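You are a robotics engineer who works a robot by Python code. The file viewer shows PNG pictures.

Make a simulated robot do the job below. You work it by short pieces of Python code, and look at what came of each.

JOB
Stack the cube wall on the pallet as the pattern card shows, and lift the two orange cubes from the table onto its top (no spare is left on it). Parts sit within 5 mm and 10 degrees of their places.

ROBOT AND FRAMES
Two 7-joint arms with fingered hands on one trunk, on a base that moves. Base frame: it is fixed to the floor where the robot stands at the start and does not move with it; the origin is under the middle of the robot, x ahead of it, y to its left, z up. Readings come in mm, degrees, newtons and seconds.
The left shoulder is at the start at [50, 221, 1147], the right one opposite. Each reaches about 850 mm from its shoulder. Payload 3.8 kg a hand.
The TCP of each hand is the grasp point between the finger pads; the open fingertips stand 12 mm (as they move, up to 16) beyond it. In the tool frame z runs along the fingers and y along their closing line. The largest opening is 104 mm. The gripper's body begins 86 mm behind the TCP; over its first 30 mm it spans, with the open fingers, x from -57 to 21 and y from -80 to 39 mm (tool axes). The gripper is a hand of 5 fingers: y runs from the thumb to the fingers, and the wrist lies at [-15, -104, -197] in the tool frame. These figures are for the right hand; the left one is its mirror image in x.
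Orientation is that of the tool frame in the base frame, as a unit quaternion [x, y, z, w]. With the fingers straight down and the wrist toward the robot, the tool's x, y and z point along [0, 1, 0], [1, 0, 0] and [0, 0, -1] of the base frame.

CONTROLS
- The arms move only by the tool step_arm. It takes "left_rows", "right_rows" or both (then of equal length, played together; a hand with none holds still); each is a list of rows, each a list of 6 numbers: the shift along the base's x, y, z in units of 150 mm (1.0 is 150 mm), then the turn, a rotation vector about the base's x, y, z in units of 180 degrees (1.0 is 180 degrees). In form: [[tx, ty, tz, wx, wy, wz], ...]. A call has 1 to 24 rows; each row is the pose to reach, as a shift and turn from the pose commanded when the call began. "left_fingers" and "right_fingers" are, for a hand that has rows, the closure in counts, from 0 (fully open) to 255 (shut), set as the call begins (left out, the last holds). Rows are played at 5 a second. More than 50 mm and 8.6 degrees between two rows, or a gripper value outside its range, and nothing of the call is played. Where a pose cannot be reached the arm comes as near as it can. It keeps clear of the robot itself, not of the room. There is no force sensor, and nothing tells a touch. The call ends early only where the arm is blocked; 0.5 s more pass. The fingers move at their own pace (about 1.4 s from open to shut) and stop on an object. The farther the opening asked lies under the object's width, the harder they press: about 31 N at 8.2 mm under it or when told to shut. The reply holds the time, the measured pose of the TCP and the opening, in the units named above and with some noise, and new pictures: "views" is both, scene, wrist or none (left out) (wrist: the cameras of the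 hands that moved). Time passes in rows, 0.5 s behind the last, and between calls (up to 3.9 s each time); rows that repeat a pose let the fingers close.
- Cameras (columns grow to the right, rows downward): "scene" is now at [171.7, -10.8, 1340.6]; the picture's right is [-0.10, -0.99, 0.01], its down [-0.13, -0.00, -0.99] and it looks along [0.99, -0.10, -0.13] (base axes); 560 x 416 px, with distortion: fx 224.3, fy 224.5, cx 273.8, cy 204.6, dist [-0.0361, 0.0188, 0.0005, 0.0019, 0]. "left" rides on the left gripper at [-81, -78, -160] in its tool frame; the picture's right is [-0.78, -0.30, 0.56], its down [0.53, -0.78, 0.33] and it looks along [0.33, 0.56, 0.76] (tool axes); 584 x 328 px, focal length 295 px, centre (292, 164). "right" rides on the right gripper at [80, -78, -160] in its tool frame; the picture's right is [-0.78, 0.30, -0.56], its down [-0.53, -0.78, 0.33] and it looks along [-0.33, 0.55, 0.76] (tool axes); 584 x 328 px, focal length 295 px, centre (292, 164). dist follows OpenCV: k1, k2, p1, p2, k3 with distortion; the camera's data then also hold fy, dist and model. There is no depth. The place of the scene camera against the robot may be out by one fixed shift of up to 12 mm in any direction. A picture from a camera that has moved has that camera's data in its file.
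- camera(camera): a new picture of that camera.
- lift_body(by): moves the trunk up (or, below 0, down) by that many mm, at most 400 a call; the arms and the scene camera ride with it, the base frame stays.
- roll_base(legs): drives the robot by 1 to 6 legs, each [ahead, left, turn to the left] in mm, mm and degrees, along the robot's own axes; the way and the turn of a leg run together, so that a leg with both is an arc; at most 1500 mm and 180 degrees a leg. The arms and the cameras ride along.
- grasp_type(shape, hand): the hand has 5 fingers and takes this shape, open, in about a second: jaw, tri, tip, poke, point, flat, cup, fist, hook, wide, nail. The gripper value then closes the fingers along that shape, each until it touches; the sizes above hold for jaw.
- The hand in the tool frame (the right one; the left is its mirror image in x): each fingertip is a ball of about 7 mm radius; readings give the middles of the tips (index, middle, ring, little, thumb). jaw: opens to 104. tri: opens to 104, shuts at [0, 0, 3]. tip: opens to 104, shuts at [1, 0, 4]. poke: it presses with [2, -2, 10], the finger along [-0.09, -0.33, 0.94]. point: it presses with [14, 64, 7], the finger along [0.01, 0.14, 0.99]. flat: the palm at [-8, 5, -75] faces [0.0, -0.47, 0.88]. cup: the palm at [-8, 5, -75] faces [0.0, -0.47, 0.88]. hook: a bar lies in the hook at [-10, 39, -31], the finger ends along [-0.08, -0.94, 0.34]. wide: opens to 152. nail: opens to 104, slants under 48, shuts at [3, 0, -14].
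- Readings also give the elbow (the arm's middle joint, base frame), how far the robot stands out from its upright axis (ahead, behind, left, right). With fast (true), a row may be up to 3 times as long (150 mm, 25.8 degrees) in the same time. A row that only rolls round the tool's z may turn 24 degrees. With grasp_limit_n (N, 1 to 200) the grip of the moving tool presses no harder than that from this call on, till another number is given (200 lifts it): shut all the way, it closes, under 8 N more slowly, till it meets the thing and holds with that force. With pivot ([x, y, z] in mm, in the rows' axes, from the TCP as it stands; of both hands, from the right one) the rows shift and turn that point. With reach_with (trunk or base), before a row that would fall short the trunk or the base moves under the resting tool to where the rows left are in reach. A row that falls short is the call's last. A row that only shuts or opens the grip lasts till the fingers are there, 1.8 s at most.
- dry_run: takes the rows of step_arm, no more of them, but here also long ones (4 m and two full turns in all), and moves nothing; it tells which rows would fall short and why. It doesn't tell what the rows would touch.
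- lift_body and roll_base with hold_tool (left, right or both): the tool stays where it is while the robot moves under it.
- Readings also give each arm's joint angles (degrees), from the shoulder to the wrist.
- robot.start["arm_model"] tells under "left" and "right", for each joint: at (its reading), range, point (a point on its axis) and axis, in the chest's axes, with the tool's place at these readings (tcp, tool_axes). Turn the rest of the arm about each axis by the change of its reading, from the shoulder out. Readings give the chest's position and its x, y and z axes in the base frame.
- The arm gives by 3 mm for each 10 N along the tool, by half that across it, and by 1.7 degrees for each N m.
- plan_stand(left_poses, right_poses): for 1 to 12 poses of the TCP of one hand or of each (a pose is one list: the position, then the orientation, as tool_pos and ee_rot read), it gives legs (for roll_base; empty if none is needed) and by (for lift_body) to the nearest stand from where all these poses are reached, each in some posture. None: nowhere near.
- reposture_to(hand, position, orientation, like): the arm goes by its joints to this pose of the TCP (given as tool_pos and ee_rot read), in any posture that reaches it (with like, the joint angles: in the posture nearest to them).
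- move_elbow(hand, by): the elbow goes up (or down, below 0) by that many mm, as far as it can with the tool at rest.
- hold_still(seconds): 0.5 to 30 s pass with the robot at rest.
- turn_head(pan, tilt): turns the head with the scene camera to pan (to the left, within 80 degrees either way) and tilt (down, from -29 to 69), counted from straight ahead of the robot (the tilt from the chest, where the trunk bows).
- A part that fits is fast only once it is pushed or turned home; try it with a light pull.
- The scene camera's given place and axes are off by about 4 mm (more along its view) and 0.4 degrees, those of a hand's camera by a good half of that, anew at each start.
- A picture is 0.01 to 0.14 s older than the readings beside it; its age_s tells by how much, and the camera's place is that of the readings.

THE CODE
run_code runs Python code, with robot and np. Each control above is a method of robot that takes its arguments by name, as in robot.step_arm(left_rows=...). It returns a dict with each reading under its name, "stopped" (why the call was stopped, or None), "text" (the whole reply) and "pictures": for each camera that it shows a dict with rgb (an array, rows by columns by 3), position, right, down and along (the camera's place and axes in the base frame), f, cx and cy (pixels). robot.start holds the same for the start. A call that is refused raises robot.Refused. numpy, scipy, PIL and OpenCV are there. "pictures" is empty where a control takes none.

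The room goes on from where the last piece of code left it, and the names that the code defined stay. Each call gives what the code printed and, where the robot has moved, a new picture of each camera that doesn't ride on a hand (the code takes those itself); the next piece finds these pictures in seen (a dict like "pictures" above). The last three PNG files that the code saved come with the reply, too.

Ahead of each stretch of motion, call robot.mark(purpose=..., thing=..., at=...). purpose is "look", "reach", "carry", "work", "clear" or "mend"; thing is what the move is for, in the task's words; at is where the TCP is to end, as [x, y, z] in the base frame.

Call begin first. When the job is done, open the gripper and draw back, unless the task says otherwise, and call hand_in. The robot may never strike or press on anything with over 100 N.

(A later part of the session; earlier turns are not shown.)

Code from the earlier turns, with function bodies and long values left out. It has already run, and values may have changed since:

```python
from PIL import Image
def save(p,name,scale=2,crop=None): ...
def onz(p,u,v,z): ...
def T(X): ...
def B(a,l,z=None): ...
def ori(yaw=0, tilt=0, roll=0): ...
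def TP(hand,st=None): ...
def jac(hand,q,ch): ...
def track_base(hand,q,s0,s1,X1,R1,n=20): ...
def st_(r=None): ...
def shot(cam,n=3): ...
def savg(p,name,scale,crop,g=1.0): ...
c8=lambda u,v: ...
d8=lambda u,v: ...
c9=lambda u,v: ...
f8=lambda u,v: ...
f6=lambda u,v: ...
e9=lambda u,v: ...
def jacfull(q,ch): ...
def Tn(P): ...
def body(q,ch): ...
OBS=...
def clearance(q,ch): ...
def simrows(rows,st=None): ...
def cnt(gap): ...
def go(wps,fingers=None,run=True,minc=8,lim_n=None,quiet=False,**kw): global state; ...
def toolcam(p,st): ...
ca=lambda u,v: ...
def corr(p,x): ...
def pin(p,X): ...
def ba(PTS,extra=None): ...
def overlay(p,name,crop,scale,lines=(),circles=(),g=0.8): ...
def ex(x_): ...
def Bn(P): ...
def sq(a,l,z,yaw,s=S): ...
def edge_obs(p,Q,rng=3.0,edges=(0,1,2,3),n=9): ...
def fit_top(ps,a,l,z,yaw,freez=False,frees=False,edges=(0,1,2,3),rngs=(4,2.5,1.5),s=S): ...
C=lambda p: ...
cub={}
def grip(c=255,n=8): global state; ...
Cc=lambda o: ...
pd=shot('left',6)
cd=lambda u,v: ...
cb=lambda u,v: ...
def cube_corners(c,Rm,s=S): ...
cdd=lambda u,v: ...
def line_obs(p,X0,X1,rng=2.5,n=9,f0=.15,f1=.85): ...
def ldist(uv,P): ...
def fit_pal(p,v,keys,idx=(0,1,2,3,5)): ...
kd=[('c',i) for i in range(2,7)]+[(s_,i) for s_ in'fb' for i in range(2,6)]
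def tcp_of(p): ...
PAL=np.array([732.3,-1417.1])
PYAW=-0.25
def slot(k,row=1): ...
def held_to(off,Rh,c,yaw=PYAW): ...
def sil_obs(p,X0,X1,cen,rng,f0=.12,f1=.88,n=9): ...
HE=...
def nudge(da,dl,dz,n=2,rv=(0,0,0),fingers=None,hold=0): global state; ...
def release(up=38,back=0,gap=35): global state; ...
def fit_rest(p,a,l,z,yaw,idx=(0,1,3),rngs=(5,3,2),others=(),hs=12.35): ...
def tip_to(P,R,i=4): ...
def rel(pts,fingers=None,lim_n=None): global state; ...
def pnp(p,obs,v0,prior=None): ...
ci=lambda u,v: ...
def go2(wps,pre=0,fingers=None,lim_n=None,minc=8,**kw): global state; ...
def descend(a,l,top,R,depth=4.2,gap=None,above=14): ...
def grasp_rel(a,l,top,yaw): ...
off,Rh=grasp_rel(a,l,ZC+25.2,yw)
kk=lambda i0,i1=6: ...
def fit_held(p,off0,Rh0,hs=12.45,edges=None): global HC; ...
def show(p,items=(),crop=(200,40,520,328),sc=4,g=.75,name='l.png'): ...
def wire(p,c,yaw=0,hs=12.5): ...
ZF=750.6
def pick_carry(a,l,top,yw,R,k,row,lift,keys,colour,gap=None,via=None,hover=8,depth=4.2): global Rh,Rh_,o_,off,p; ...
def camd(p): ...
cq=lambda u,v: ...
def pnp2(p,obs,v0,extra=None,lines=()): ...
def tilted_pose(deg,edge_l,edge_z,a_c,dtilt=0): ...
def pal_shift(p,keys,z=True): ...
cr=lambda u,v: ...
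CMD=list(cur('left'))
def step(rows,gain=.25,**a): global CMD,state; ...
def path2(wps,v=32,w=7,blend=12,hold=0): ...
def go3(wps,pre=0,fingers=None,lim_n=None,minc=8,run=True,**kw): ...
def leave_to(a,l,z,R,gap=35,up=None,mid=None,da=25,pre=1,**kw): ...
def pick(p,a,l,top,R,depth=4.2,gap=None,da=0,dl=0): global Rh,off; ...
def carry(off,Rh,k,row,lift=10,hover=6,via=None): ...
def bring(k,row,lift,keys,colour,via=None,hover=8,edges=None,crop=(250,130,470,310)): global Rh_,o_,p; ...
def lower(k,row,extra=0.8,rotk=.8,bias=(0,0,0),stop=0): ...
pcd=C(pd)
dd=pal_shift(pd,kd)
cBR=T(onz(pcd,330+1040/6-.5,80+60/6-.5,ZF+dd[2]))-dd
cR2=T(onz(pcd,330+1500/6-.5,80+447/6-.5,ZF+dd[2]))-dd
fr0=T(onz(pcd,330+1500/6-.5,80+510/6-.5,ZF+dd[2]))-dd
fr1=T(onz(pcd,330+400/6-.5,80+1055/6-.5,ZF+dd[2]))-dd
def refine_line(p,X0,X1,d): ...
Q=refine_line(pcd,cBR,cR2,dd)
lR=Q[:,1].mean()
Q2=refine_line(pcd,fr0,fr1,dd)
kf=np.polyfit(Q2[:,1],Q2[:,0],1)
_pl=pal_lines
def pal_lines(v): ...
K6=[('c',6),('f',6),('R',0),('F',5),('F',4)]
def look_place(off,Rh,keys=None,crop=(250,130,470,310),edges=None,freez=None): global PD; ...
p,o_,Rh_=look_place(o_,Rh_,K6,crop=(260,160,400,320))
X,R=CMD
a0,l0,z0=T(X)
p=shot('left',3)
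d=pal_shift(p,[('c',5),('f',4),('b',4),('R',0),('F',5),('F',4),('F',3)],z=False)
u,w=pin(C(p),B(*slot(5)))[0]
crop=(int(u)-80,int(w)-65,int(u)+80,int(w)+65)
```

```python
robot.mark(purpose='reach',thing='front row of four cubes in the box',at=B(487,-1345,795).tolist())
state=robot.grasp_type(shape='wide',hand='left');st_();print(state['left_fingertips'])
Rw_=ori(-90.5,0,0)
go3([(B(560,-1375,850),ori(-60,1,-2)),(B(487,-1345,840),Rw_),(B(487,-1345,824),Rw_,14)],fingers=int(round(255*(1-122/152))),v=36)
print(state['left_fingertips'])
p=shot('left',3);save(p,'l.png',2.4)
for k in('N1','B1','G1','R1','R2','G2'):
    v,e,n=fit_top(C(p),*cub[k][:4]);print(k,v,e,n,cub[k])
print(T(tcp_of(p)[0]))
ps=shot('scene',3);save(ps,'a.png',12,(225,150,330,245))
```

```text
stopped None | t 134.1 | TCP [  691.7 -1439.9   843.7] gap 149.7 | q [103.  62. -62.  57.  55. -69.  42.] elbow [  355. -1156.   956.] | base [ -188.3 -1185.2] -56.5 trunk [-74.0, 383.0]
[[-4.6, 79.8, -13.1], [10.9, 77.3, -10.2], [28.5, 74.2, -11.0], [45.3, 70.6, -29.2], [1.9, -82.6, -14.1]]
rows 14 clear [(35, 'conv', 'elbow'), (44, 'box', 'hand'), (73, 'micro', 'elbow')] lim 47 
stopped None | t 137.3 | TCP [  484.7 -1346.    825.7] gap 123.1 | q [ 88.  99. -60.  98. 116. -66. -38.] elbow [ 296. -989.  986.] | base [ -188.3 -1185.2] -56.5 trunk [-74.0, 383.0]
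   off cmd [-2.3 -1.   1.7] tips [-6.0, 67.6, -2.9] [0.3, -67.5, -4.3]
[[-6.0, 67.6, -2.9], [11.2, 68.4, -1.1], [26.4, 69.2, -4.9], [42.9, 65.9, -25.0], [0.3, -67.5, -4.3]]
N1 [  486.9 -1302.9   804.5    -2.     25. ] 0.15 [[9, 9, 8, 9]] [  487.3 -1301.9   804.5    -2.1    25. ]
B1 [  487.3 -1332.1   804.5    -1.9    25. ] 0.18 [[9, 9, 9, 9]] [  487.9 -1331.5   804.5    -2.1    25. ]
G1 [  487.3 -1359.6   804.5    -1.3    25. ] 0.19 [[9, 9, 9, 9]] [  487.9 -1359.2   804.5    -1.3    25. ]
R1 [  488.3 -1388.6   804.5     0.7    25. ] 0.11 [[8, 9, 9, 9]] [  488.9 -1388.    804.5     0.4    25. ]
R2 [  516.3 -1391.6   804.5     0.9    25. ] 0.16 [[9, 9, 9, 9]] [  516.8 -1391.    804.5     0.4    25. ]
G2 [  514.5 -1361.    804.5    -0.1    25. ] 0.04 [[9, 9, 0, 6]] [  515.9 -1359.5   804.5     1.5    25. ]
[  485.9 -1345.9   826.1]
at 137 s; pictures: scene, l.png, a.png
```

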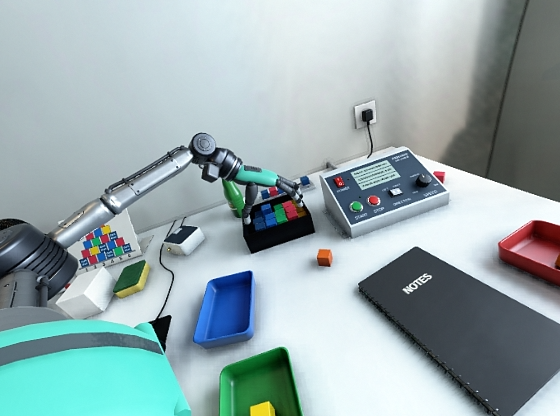

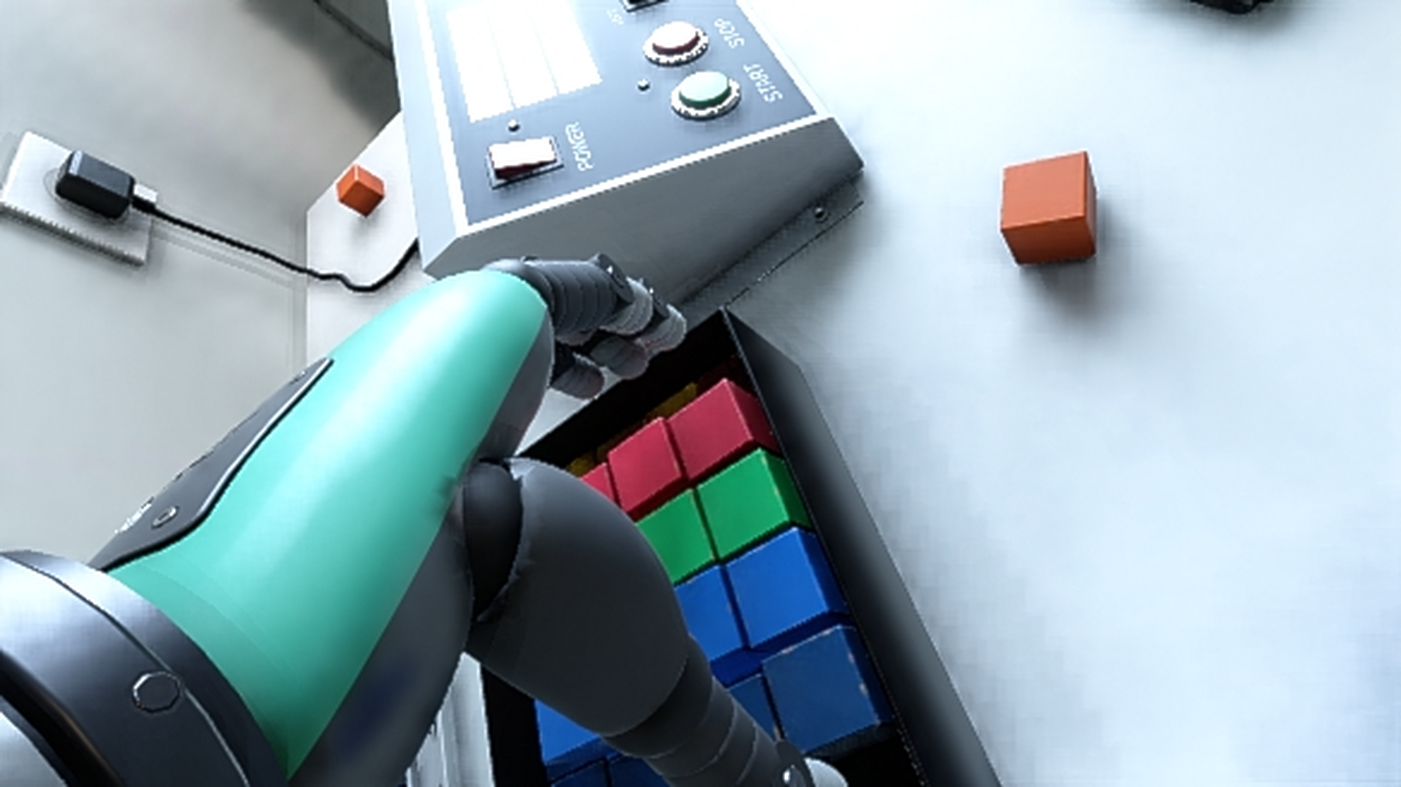

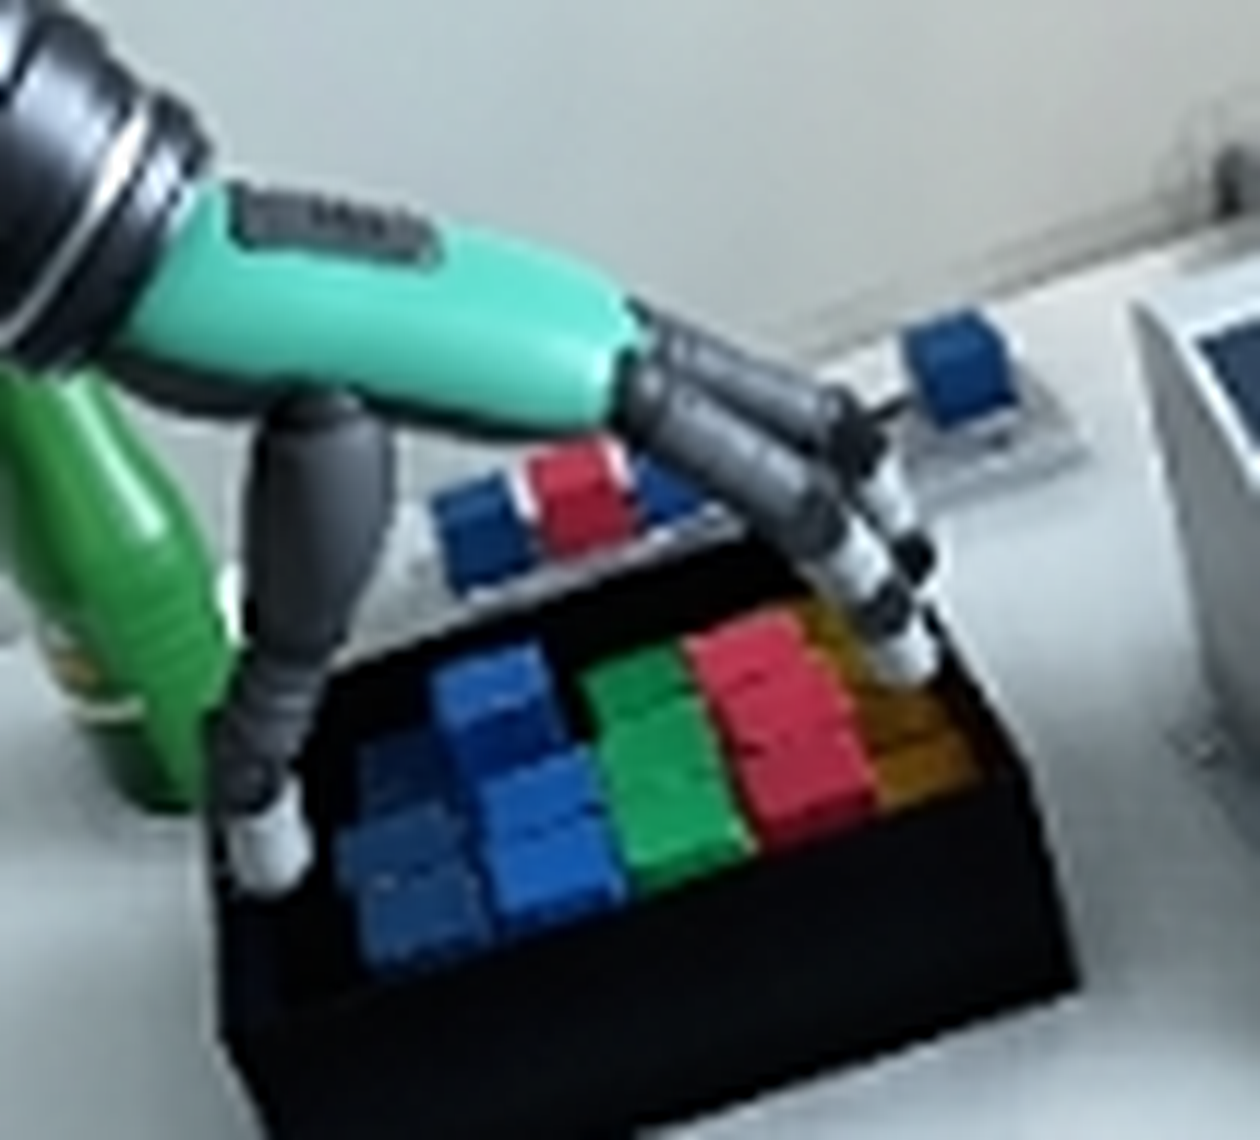

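```python
pW=p;savg(p,'l.png',6,(270,120,430,328),.55)
print([T(onz(C(p),u/2.4-.5,v/2.4-.5,800.4)) for u,v in((724,309),(772,432),(812,525),(897,722))])
```

```text
[array([  467.9, -1429.2,   800.4]), array([  470.6, -1376.7,   800.4]), array([  471.2, -1343.6,   800.4]), array([  472.2, -1288.9,   800.4])]
at 137 s; pictures: l.png
```

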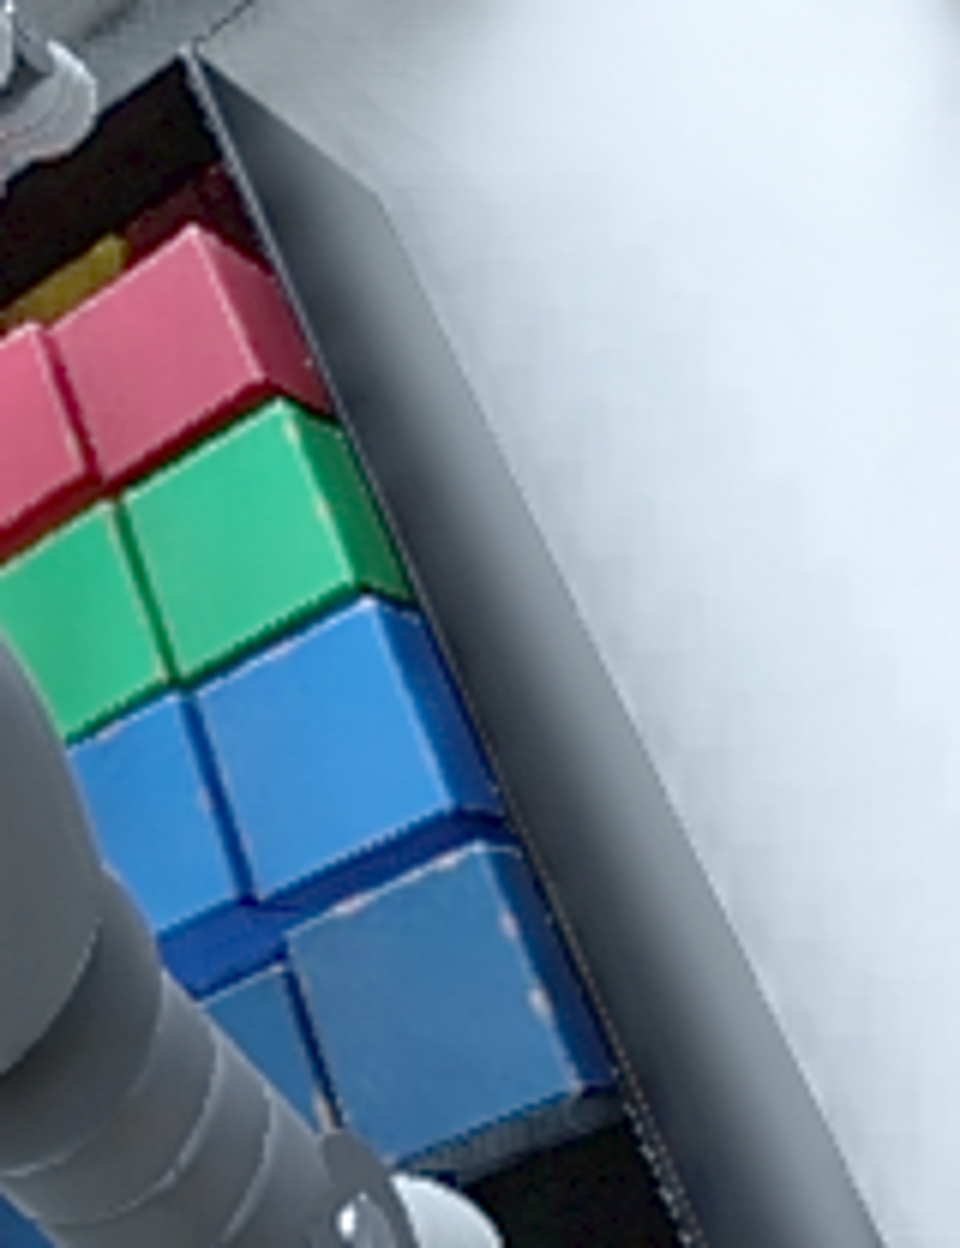

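```python
import inspect
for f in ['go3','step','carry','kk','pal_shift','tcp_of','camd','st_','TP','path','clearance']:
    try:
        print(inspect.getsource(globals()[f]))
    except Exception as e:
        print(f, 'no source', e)
print(OBS); print(cub)
p=shot('left',3); save(p,'l0.png',2)
ps=shot('scene',3); save(ps,'s0.png',2)
```

```text
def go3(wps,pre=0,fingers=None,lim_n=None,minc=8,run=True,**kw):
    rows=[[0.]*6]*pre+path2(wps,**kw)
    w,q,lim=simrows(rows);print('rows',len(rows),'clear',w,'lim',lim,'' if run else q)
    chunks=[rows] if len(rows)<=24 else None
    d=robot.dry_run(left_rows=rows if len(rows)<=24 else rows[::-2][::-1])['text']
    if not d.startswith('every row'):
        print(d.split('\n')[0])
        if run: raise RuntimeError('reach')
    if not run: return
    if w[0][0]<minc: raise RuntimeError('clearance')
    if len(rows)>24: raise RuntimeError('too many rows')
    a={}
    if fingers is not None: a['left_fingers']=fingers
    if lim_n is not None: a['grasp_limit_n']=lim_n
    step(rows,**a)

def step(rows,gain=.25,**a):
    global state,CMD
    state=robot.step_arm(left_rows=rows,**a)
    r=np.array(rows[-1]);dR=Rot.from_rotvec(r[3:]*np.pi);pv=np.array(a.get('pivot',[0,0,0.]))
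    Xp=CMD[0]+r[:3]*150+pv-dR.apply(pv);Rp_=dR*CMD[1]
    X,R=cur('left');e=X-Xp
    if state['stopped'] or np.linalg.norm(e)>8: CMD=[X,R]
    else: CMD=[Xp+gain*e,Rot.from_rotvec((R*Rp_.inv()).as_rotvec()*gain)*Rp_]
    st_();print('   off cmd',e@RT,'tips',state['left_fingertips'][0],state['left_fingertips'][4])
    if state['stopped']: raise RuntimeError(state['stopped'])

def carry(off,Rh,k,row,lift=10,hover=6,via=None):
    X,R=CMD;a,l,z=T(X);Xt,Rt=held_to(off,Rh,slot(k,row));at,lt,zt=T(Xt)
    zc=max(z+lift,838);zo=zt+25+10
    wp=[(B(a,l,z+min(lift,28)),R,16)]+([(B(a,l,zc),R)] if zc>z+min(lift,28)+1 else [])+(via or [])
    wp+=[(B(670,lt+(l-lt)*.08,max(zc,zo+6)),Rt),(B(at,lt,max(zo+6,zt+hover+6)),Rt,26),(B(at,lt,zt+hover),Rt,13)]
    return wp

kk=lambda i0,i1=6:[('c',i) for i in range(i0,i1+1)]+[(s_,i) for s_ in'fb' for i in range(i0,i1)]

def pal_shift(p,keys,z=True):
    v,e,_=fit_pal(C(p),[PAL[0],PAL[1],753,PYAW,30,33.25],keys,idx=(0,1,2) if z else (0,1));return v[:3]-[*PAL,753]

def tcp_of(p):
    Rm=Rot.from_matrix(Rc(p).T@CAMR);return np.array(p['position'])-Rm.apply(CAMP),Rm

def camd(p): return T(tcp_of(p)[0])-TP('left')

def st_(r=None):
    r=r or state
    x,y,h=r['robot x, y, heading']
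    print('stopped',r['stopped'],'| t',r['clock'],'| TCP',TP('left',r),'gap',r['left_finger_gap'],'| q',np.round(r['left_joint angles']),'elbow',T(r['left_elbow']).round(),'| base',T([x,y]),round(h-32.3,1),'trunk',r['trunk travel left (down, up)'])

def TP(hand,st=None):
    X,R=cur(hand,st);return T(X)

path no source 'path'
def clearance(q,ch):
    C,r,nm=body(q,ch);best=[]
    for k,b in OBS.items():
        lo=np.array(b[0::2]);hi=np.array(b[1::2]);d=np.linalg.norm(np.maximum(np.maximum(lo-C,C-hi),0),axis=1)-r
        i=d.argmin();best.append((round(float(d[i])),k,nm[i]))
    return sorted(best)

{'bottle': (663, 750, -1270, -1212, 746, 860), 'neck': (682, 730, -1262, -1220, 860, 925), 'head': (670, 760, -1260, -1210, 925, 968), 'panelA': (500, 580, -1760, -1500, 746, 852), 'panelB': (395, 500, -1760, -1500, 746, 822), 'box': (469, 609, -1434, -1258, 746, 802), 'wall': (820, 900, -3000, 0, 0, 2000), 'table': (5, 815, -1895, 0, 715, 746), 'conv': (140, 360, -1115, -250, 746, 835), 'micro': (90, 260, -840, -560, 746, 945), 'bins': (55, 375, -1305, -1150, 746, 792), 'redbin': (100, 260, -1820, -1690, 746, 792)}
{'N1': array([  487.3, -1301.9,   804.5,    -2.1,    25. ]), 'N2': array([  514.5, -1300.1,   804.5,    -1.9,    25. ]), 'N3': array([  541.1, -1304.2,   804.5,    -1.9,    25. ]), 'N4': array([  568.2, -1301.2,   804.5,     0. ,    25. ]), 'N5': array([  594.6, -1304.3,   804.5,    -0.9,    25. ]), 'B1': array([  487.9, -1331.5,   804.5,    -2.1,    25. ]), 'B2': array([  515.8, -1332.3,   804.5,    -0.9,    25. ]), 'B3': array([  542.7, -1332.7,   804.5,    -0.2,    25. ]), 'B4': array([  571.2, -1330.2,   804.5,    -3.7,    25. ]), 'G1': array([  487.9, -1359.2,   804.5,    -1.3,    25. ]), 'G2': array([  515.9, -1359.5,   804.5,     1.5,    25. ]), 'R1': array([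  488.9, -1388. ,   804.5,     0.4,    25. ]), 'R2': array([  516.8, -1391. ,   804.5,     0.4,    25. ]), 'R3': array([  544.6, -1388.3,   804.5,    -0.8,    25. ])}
at 137 s; pictures: l0.png, s0.png
```

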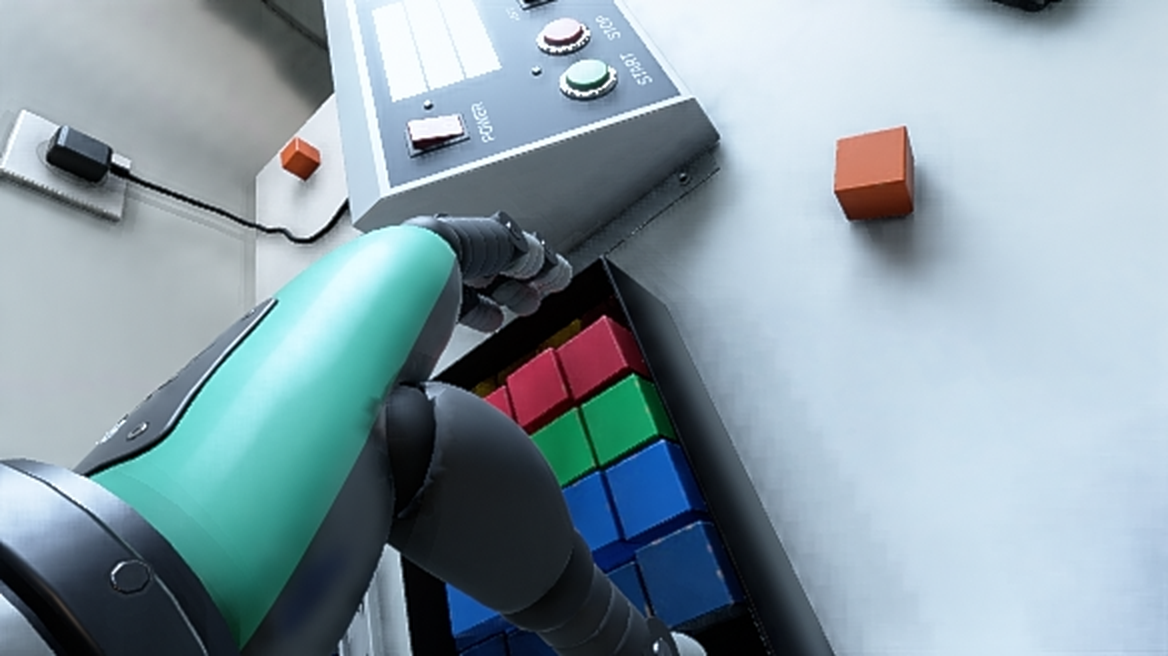

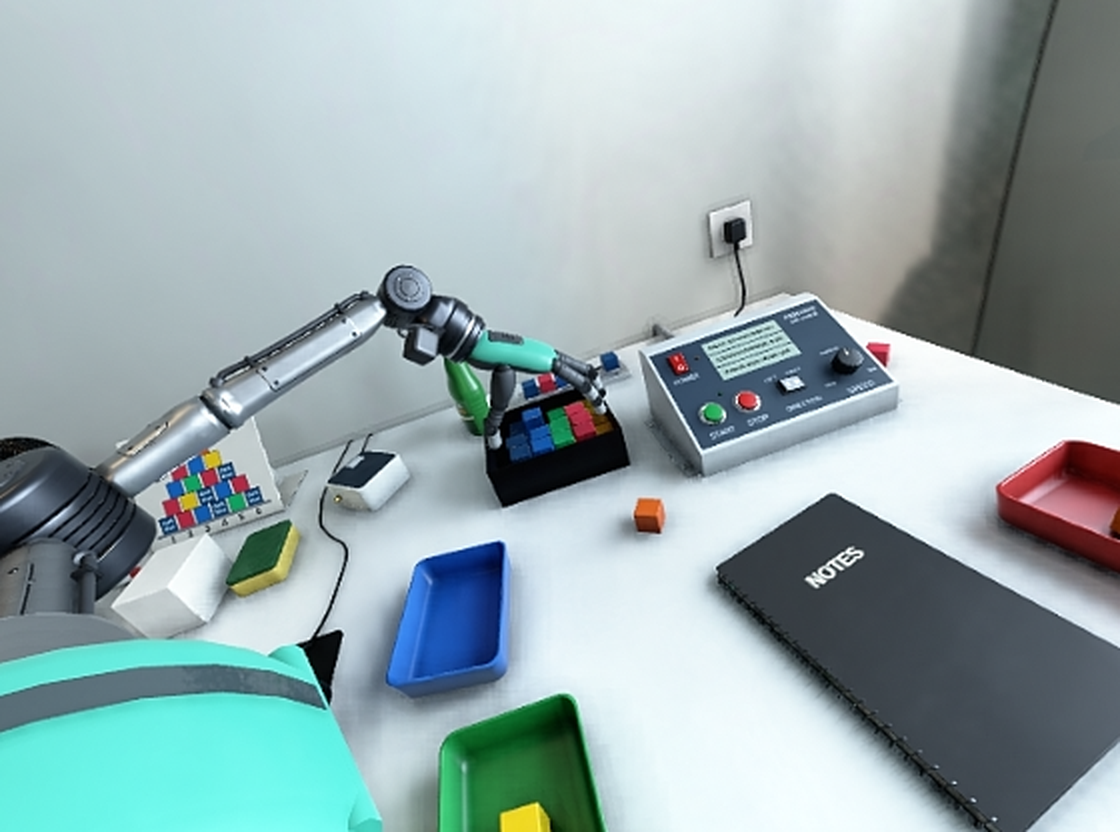

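```python
print(state['left_fingertips'], state['left_finger_gap'], T(CMD[0]))
tips_t=np.array([[-6,67.6,-2.9],[11,68,-1],[26,69,-5],[41,66,-24],[0.3,-67.5,-4.3]])
tips_c=np.array([[-6,57,3],[11,57,4],[27,58,0],[42,55,-19],[0,-57,2]])
for R in [ori(-90.5,4,21),ori(-90.5,2,18)]:
    X=B(487.3,-1345.5,796.3)
    print(np.round([T(X+R.apply(t)) for t in tips_t],1)); print(np.round([T(X+R.apply(t)) for t in tips_c],1))
go3([(B(487.3,-1345.5,812),ori(-90.5,4,21)),(B(487.3,-1345.5,796.3),ori(-90.5,4,21),10)],v=14,blend=5,run=False)
```

```text
[[-6.0, 67.6, -2.9], [11.2, 68.4, -1.1], [26.4, 69.2, -4.9], [42.9, 65.9, -25.0], [0.3, -67.5, -4.3]] 123.1 [  486.4 -1345.2   824.4]
[[  480.1 -1412.8   801.6]
 [  496.6 -1413.1   805.9]
 [  509.2 -1413.5   815.1]
 [  516.4 -1409.    837.9]
 [  486.6 -1277.9   795.7]]
[[  482.3 -1402.7   795.3]
 [  498.5 -1402.4   800.5]
 [  512.  -1402.9   810. ]
 [  519.2 -1398.4   832.8]
 [  488.5 -1288.8   790.5]]
[[  480.1 -1413.    799.6]
 [  496.9 -1413.4   803. ]
 [  509.9 -1414.2   811.5]
 [  518.3 -1410.5   834.1]
 [  486.8 -1277.9   798.1]]
[[  482.  -1402.6   793.6]
 [  498.5 -1402.6   797.9]
 [  512.5 -1403.4   806.7]
 [  520.9 -1399.7   829.2]
 [  488.4 -1288.6   792.4]]
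rows 6 clear [(12, 'box', 'hand'), (43, 'micro', 'elbow'), (68, 'table', 'hand')] lim 27 [ 85. 111. -68. 117. 101. -39. -35.]
at 137 s; pictures: scene
```

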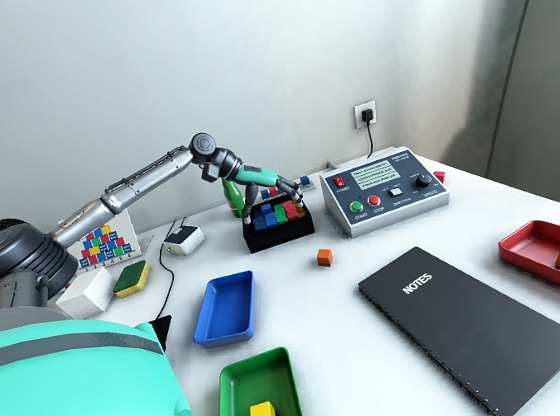

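```python
Rq=ori(-90.5,3.5,21)
robot.mark(purpose='reach',thing='front row of cubes in the box (to free the green cube)',at=B(487.3,-1345.5,796.3).tolist())
go3([(B(487.3,-1345.5,812),Rq),(B(487.3,-1345.5,796.3),Rq,10)],v=14,blend=5)
p=shot('left',3);print(T(tcp_of(p)[0]))
Xp,Rp=tcp_of(p)
circ=[(pin(C(p),[Xp+Rp.apply(t)])[0],7*295/np.linalg.norm(Xp+Rp.apply(t)-p['position']),(255,0,255)) for t in state['left_fingertips']]
overlay(C(p),'l.png',(180,80,440,328),4,[(pin(C(p),sq(*cub[k])),(255,255,0)) for k in ['N1','B1','G1','R1','R2','G2']],circ,g=.7)
ps=shot('scene',3); save(ps,'s0.png',8,(225,175,335,260))
```

```text
rows 6 clear [(12, 'box', 'hand'), (43, 'micro', 'elbow'), (67, 'table', 'hand')] lim 28 
stopped None | t 139.0 | TCP [  487.4 -1345.2   795.2] gap 123.1 | q [ 87. 110. -69. 116. 100. -40. -35.] elbow [ 260. -948. 1009.] | base [ -188.3 -1185.2] -56.5 trunk [-74.0, 383.0]
   off cmd [ 0.1  0.3 -1.1] tips [-6.0, 67.6, -2.9] [0.3, -67.5, -4.3]
[  490.6 -1344.6   795.8]
at 139 s; pictures: scene, l.png, s0.png
```

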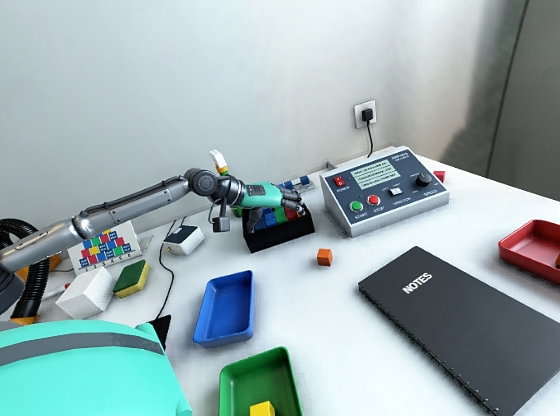

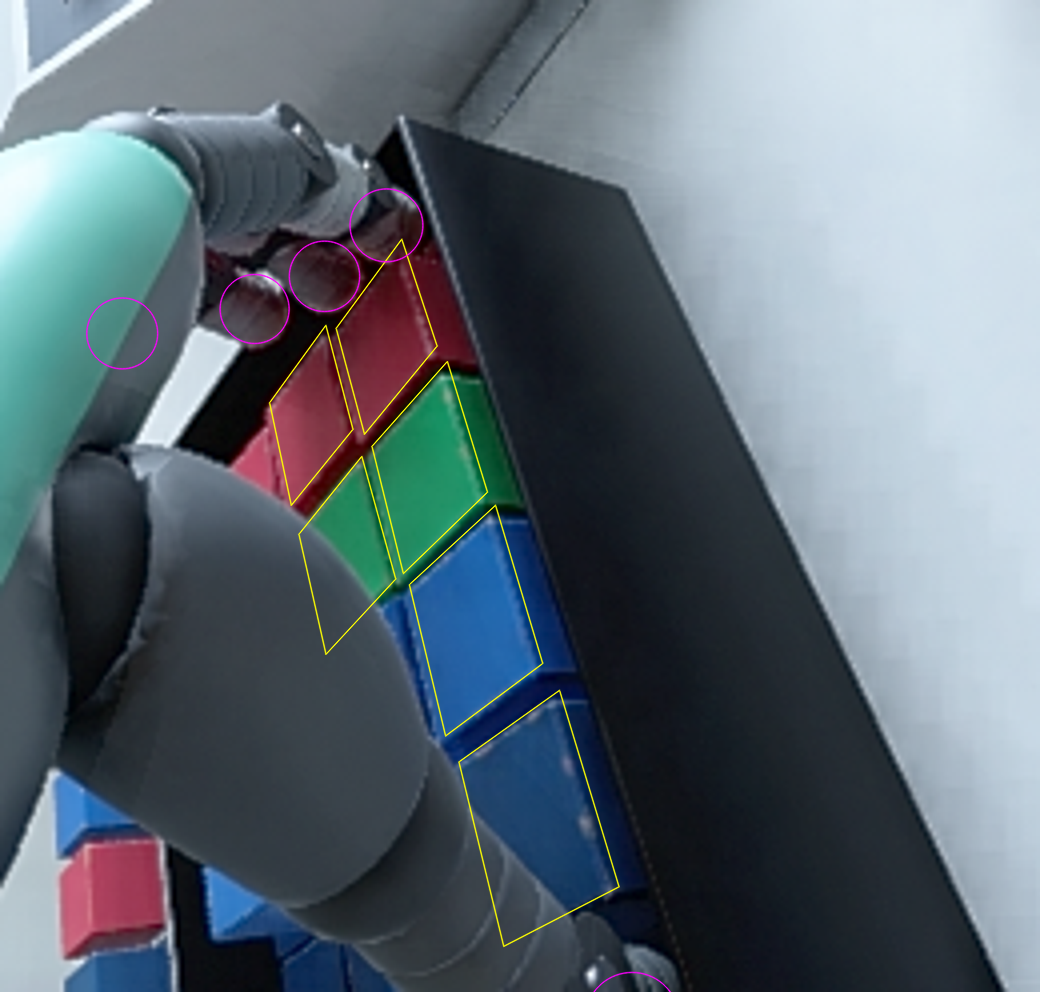

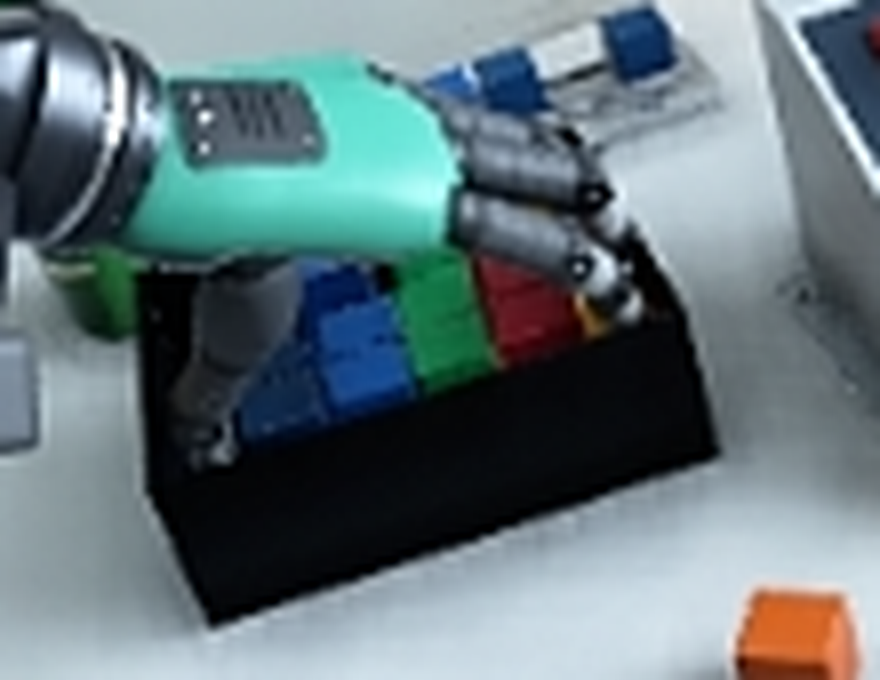

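```python
for k in ['R1','G1','B1','R2']:
    print(k,fit_top(C(p),cub[k][0]+2,cub[k][1],804.7,cub[k][3],freez=False))
print(np.round([T(Xp+Rp.apply(t)) for t in state['left_fingertips']],1))
print(HE)
```

```text
R1 (array([  491.1, -1386.9,   804.7,     1.3,    25. ]), 0.21, [[1, 0, 8, 9]])
G1 (array([  489. , -1358.2,   804.7,    -0.8,    25. ]), 0.13, [[9, 9, 8, 9]])
B1 (array([  489. , -1331. ,   804.7,    -1.9,    25. ]), 0.16, [[9, 9, 8, 9]])
R2 (array([  520. , -1390. ,   804.7,     0.4,    25. ]), 0.08, [[0, 5, 3, 9]])
[[  483.5 -1412.    800.6]
 [  500.2 -1412.7   805. ]
 [  513.1 -1413.    814. ]
 [  521.5 -1408.2   838.4]
 [  489.9 -1277.    795.7]]
[((1, 1, 1), (1, -1, 1), 0.1, 0.9), ((1, -1, 1), (1, -1, -1), 0.15, 0.85), ((1, -1, -1), (-1, -1, -1), 0.1, 0.9), ((-1, -1, -1), (-1, 1, -1), 0.08, 0.3), ((1, 1, 1), (-1, 1, 1), 0.1, 0.7)]
at 139 s; pictures: none, as the robot has not moved
```

```python
robot.mark(purpose='carry',thing='front row of cubes, onto the second row',at=B(516,-1345,824).tolist())
up=lambda z:[0,0,z/150,0,0,0]
step([up(1.2),up(2.4),up(2.6),up(2.6),up(2.6)],left_fingers=int(255*(1-92/152)),grasp_limit_n=9)
print(state['left_fingertips'])
p=shot('left',3);print(T(tcp_of(p)[0]))
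Xp,Rp=tcp_of(p)
circ=[(pin(C(p),[Xp+Rp.apply(t)])[0],7*295/np.linalg.norm(Xp+Rp.apply(t)-p['position']),(255,0,255)) for t in state['left_fingertips']]
overlay(C(p),'l.png',(180,80,440,328),4,[],circ,g=.7)
print(np.round([T(Xp+Rp.apply(t)) for t in state['left_fingertips']],1))
ps=shot('scene',3); save(ps,'s0.png',8,(225,175,335,260))
```

```text
stopped None | t 140.4 | TCP [  487.8 -1346.7   799.1] gap 101.6 | q [ 88. 110. -69. 116. 100. -40. -35.] elbow [ 260. -948. 1009.] | base [ -188.3 -1185.2] -56.5 trunk [-74.0, 383.0]
   off cmd [ 0.4 -1.3  0.5] tips [-6.2, 61.2, 2.0] [-0.2, -58.5, 1.6]
[[-6.2, 61.2, 2.0], [10.6, 60.5, 3.1], [26.7, 52.6, 0.0], [43.4, 53.0, -16.5], [-0.2, -58.5, 1.6]]
[  489.1 -1345.8   799.2]
[[  483.4 -1407.1   799.2]
 [  499.5 -1406.3   804. ]
 [  513.5 -1398.    812. ]
 [  523.4 -1397.1   833.4]
 [  490.  -1287.6   793.9]]
at 143 s; pictures: scene, l.png, s0.png
```

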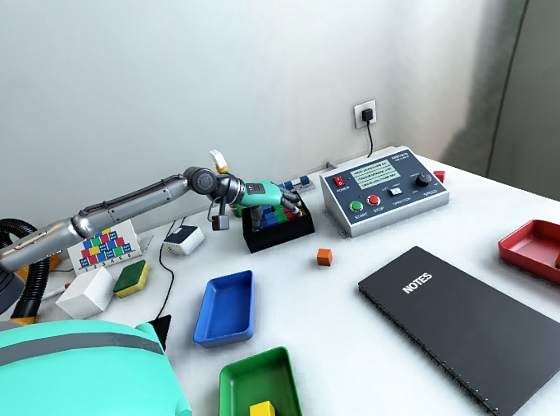

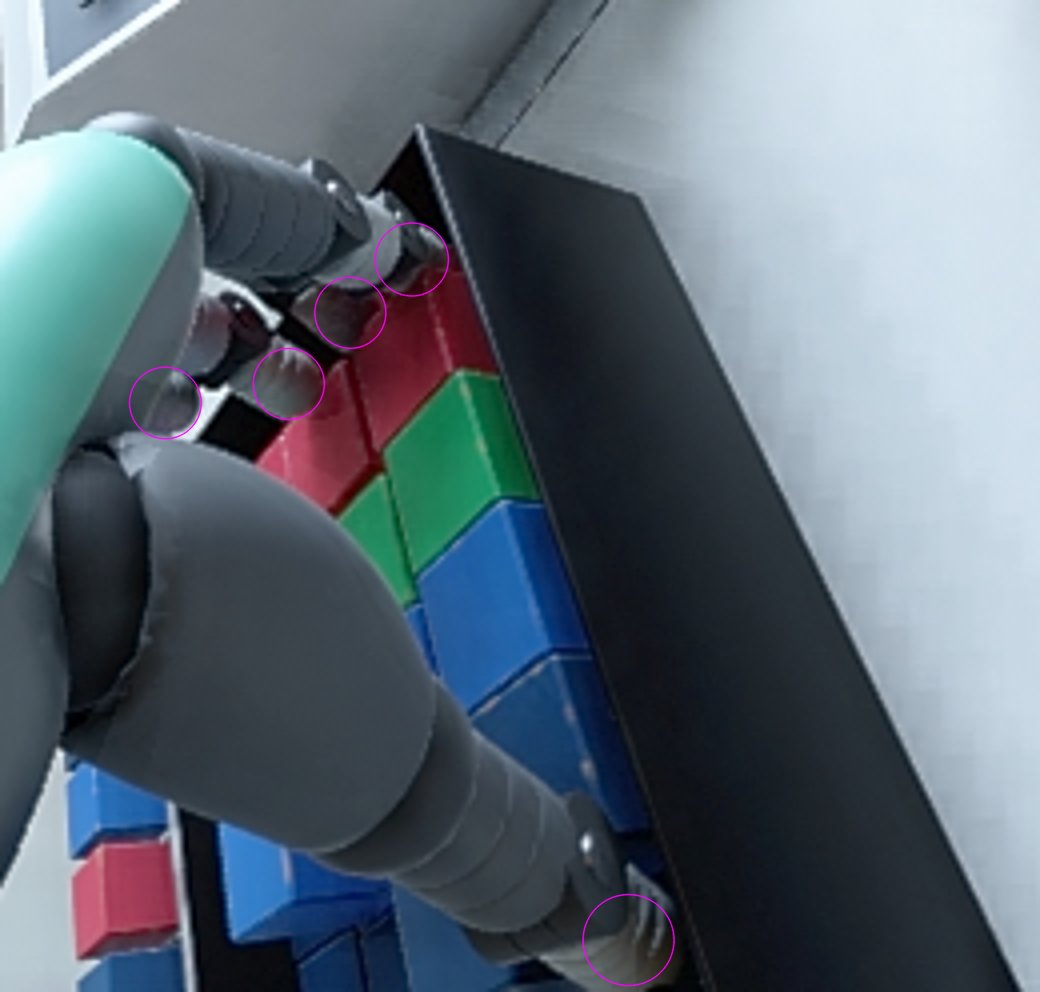

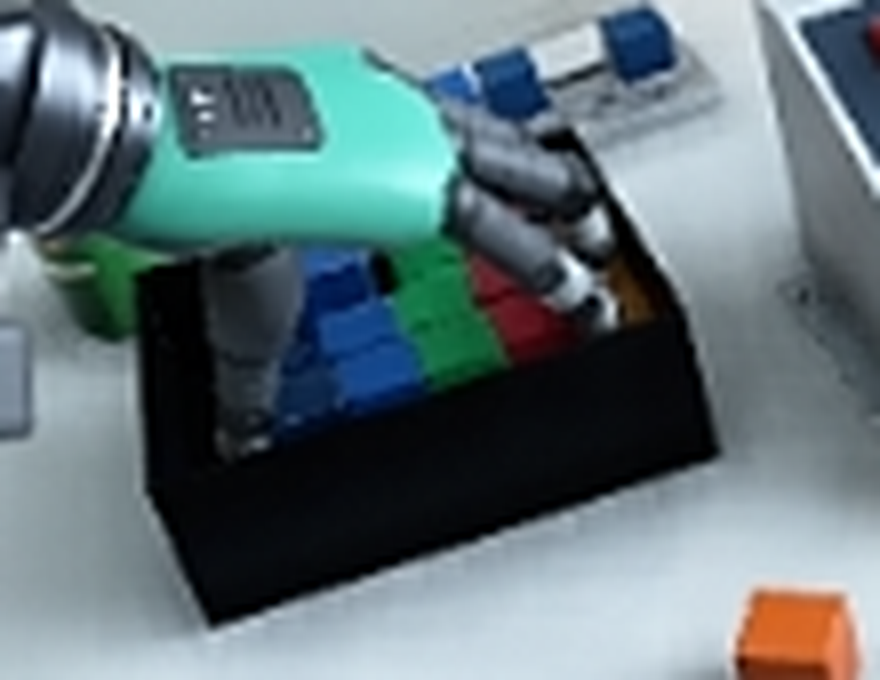

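```python
p=shot('left',6);Xp,Rp=tcp_of(p);print(T(Xp))
res={}
for k,l in [('R1',-1386),('G1',-1361),('B1',-1336),('N1',-1311)]:
    res[k]=fit_top(C(p),489,l,804.7,0,freez=False);print(k,res[k])
for k in ['R2','G2']: print(k,fit_top(C(p),cub[k][0]+2,cub[k][1],804.7,0))
overlay(C(p),'l.png',(250,120,380,328),5,[(pin(C(p),sq(*v[0])),(255,255,0)) for v in res.values()],g=.6)
overlay(C(p),'l2.png',(270,240,380,328),10,g=.55)
r=robot.camera(camera='left');print(r.get('left_fingertips'),r.get('left_finger_gap'))
```

```text
[  488.9 -1345.1   798.7]
R1 (array([  488.3, -1383.4,   804.7,    -2.2,    25. ]), 0.06, [[0, 3, 4, 3]])
G1 (array([  486. , -1358.3,   804.7,    -0.5,    25. ]), 0.35, [[9, 9, 9, 9]])
B1 (array([  486.5, -1333.4,   804.7,    -1.7,    25. ]), 0.16, [[9, 9, 6, 9]])
N1 (array([  486.6, -1310.9,   804.7,    -4.3,    25. ]), 0.08, [[8, 0, 2, 0]])
R2 (array([  518.8, -1391. ,   804.7,     0. ,    25. ]), 0.0, [[0, 0, 0, 0]])
G2 (array([  517.9, -1359.5,   804.7,     0. ,    25. ]), 0.0, [[0, 0, 0, 0]])
None None
at 147 s; pictures: l.png, l2.png
```

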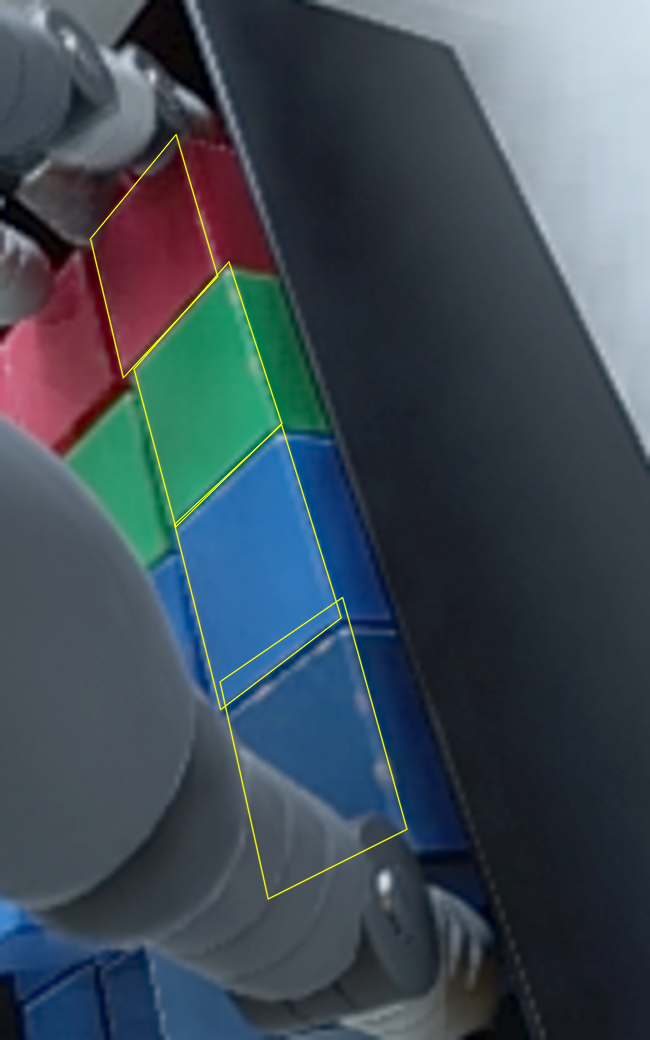

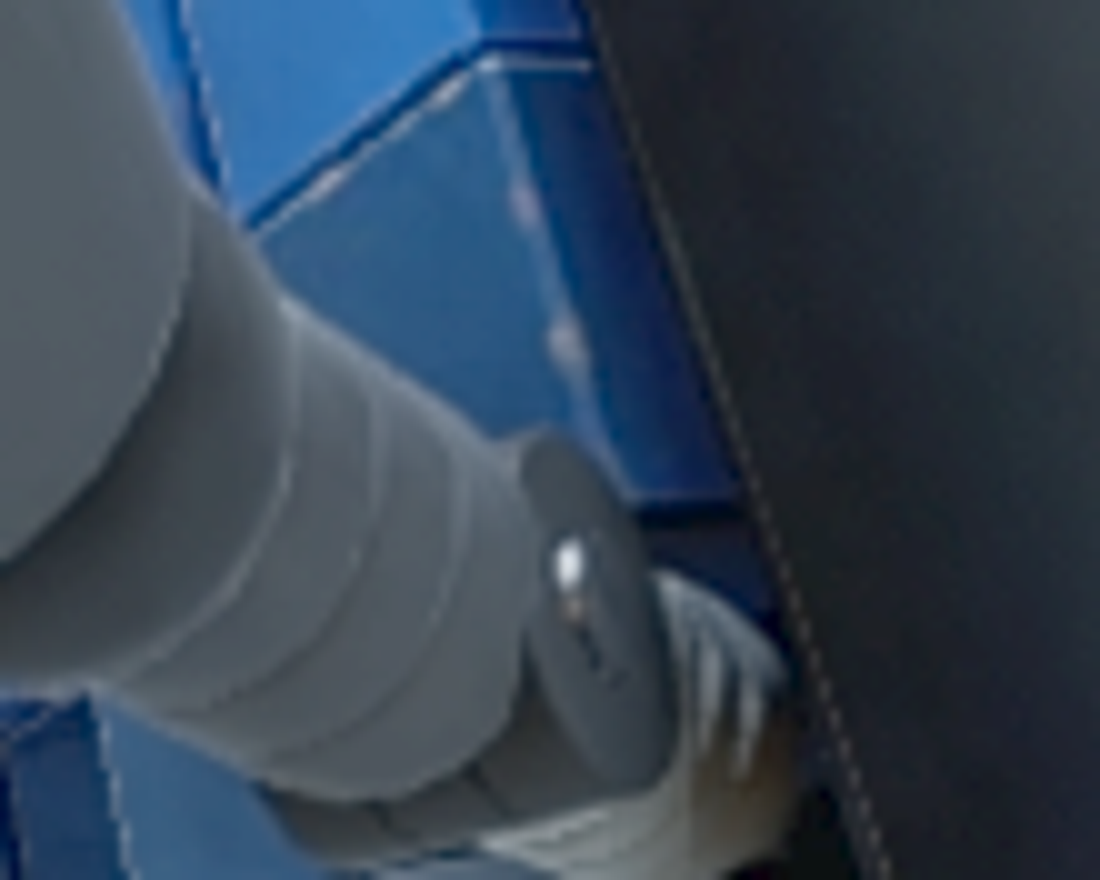

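```python
pc=C(p)
def ray_tool(u,v):
    d=np.array(pc['along'])+np.array(pc['right'])*(u-pc['cx'])/pc['f']+np.array(pc['down'])*(v-pc['cy'])/pc['f']
    return Rp.inv().apply(np.array(pc['position'])-Xp),Rp.inv().apply(d)
for nm,(u,v),xs in [('thumb IP',(328.5,299.5),(-8,-10,-12)),('index DIP',(279.2,131),(-12,-14,-16)),('index PIP',(264,130),(-13,-15,-17))]:
    o,d=ray_tool(u,v)
    print(nm,[np.round(o+d*(x-o[0])/d[0],1) for x in xs])
overlay(pc,'l2.png',(235,110,305,175),14,g=.6)
```

```text
thumb IP [array([ -8. , -53.2, -17.3]), array([-10. , -53.8, -21.3]), array([-12. , -54.5, -25.4])]
index DIP [array([-12. ,  65.1,  -7.8]), array([-14. ,  60.8, -12.4]), array([-16. ,  56.5, -16.9])]
index PIP [array([-13. ,  51. , -32.2]), array([-15. ,  47.1, -36.1]), array([-17. ,  43.3, -40. ])]
at 147 s; pictures: l2.png
```

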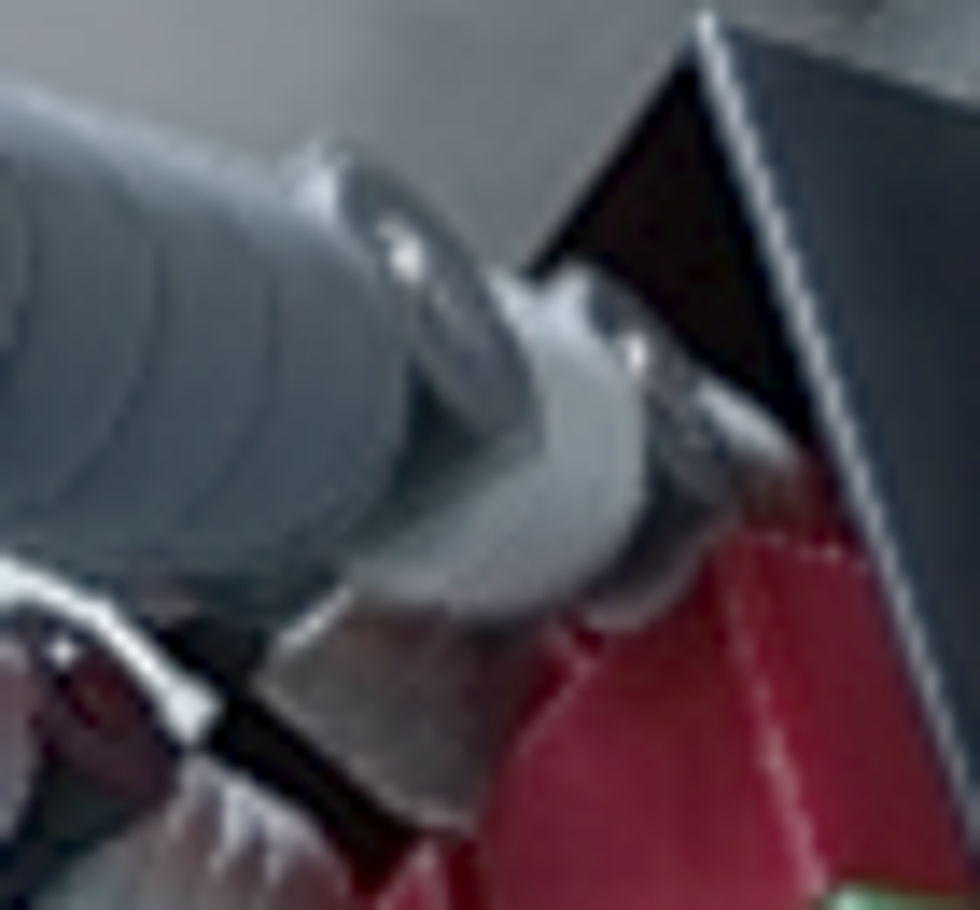

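```python
p_before=p
step([up(0),up(0),up(1.5),up(3.5),up(5)],left_fingers=int(255*(1-92/152)),grasp_limit_n=16)
print(state['left_fingertips'])
p=shot('left',4);Xp,Rp=tcp_of(p);print(T(Xp))
res={}
for k,l in [('R1',-1383.4),('G1',-1358.3),('B1',-1333.4),('N1',-1308.4)]:
    res[k]=fit_top(C(p),486.5,l,804.7+T(Xp)[2]-798.7,-1,freez=False);print(k,res[k])
im=np.hstack([p_before['rgb'][120:328,250:380],p['rgb'][120:328,250:380]])
Image.fromarray((255*(im/255.)**.6).astype(np.uint8)).resize((260*5,208*5),Image.BICUBIC).save('l.png')
ps=shot('scene',3); save(ps,'s0.png',8,(225,175,335,260))
```

```text
stopped None | t 150.9 | TCP [  488.2 -1346.9   805.1] gap 97.5 | q [ 88. 110. -68. 116. 101. -41. -35.] elbow [ 260. -948. 1009.] | base [ -188.3 -1185.2] -56.5 trunk [-74.0, 383.0]
   off cmd [ 0.8 -1.2  1.4] tips [-5.8, 58.2, 2.7] [0.8, -57.7, 2.6]
[[-5.8, 58.2, 2.7], [11.6, 55.2, 3.7], [26.8, 52.8, 0.9], [43.3, 51.8, -17.7], [0.8, -57.7, 2.6]]
[  489.4 -1347.2   805.2]
R1 (array([  482.1, -1381.1,   811.2,    -1.8,    25. ]), 0.06, [[0, 0, 4, 7]])
G1 (array([  484.9, -1358. ,   811.2,     0.2,    25. ]), 0.12, [[0, 0, 0, 9]])
B1 (array([  481.1, -1333.9,   811.2,    -0.6,    25. ]), 0.06, [[9, 0, 1, 9]])
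N1 (array([  485.8, -1310.1,   811.2,     4.4,    25. ]), 0.0, [[0, 0, 0, 0]])
at 151 s; pictures: scene, l.png, s0.png
```

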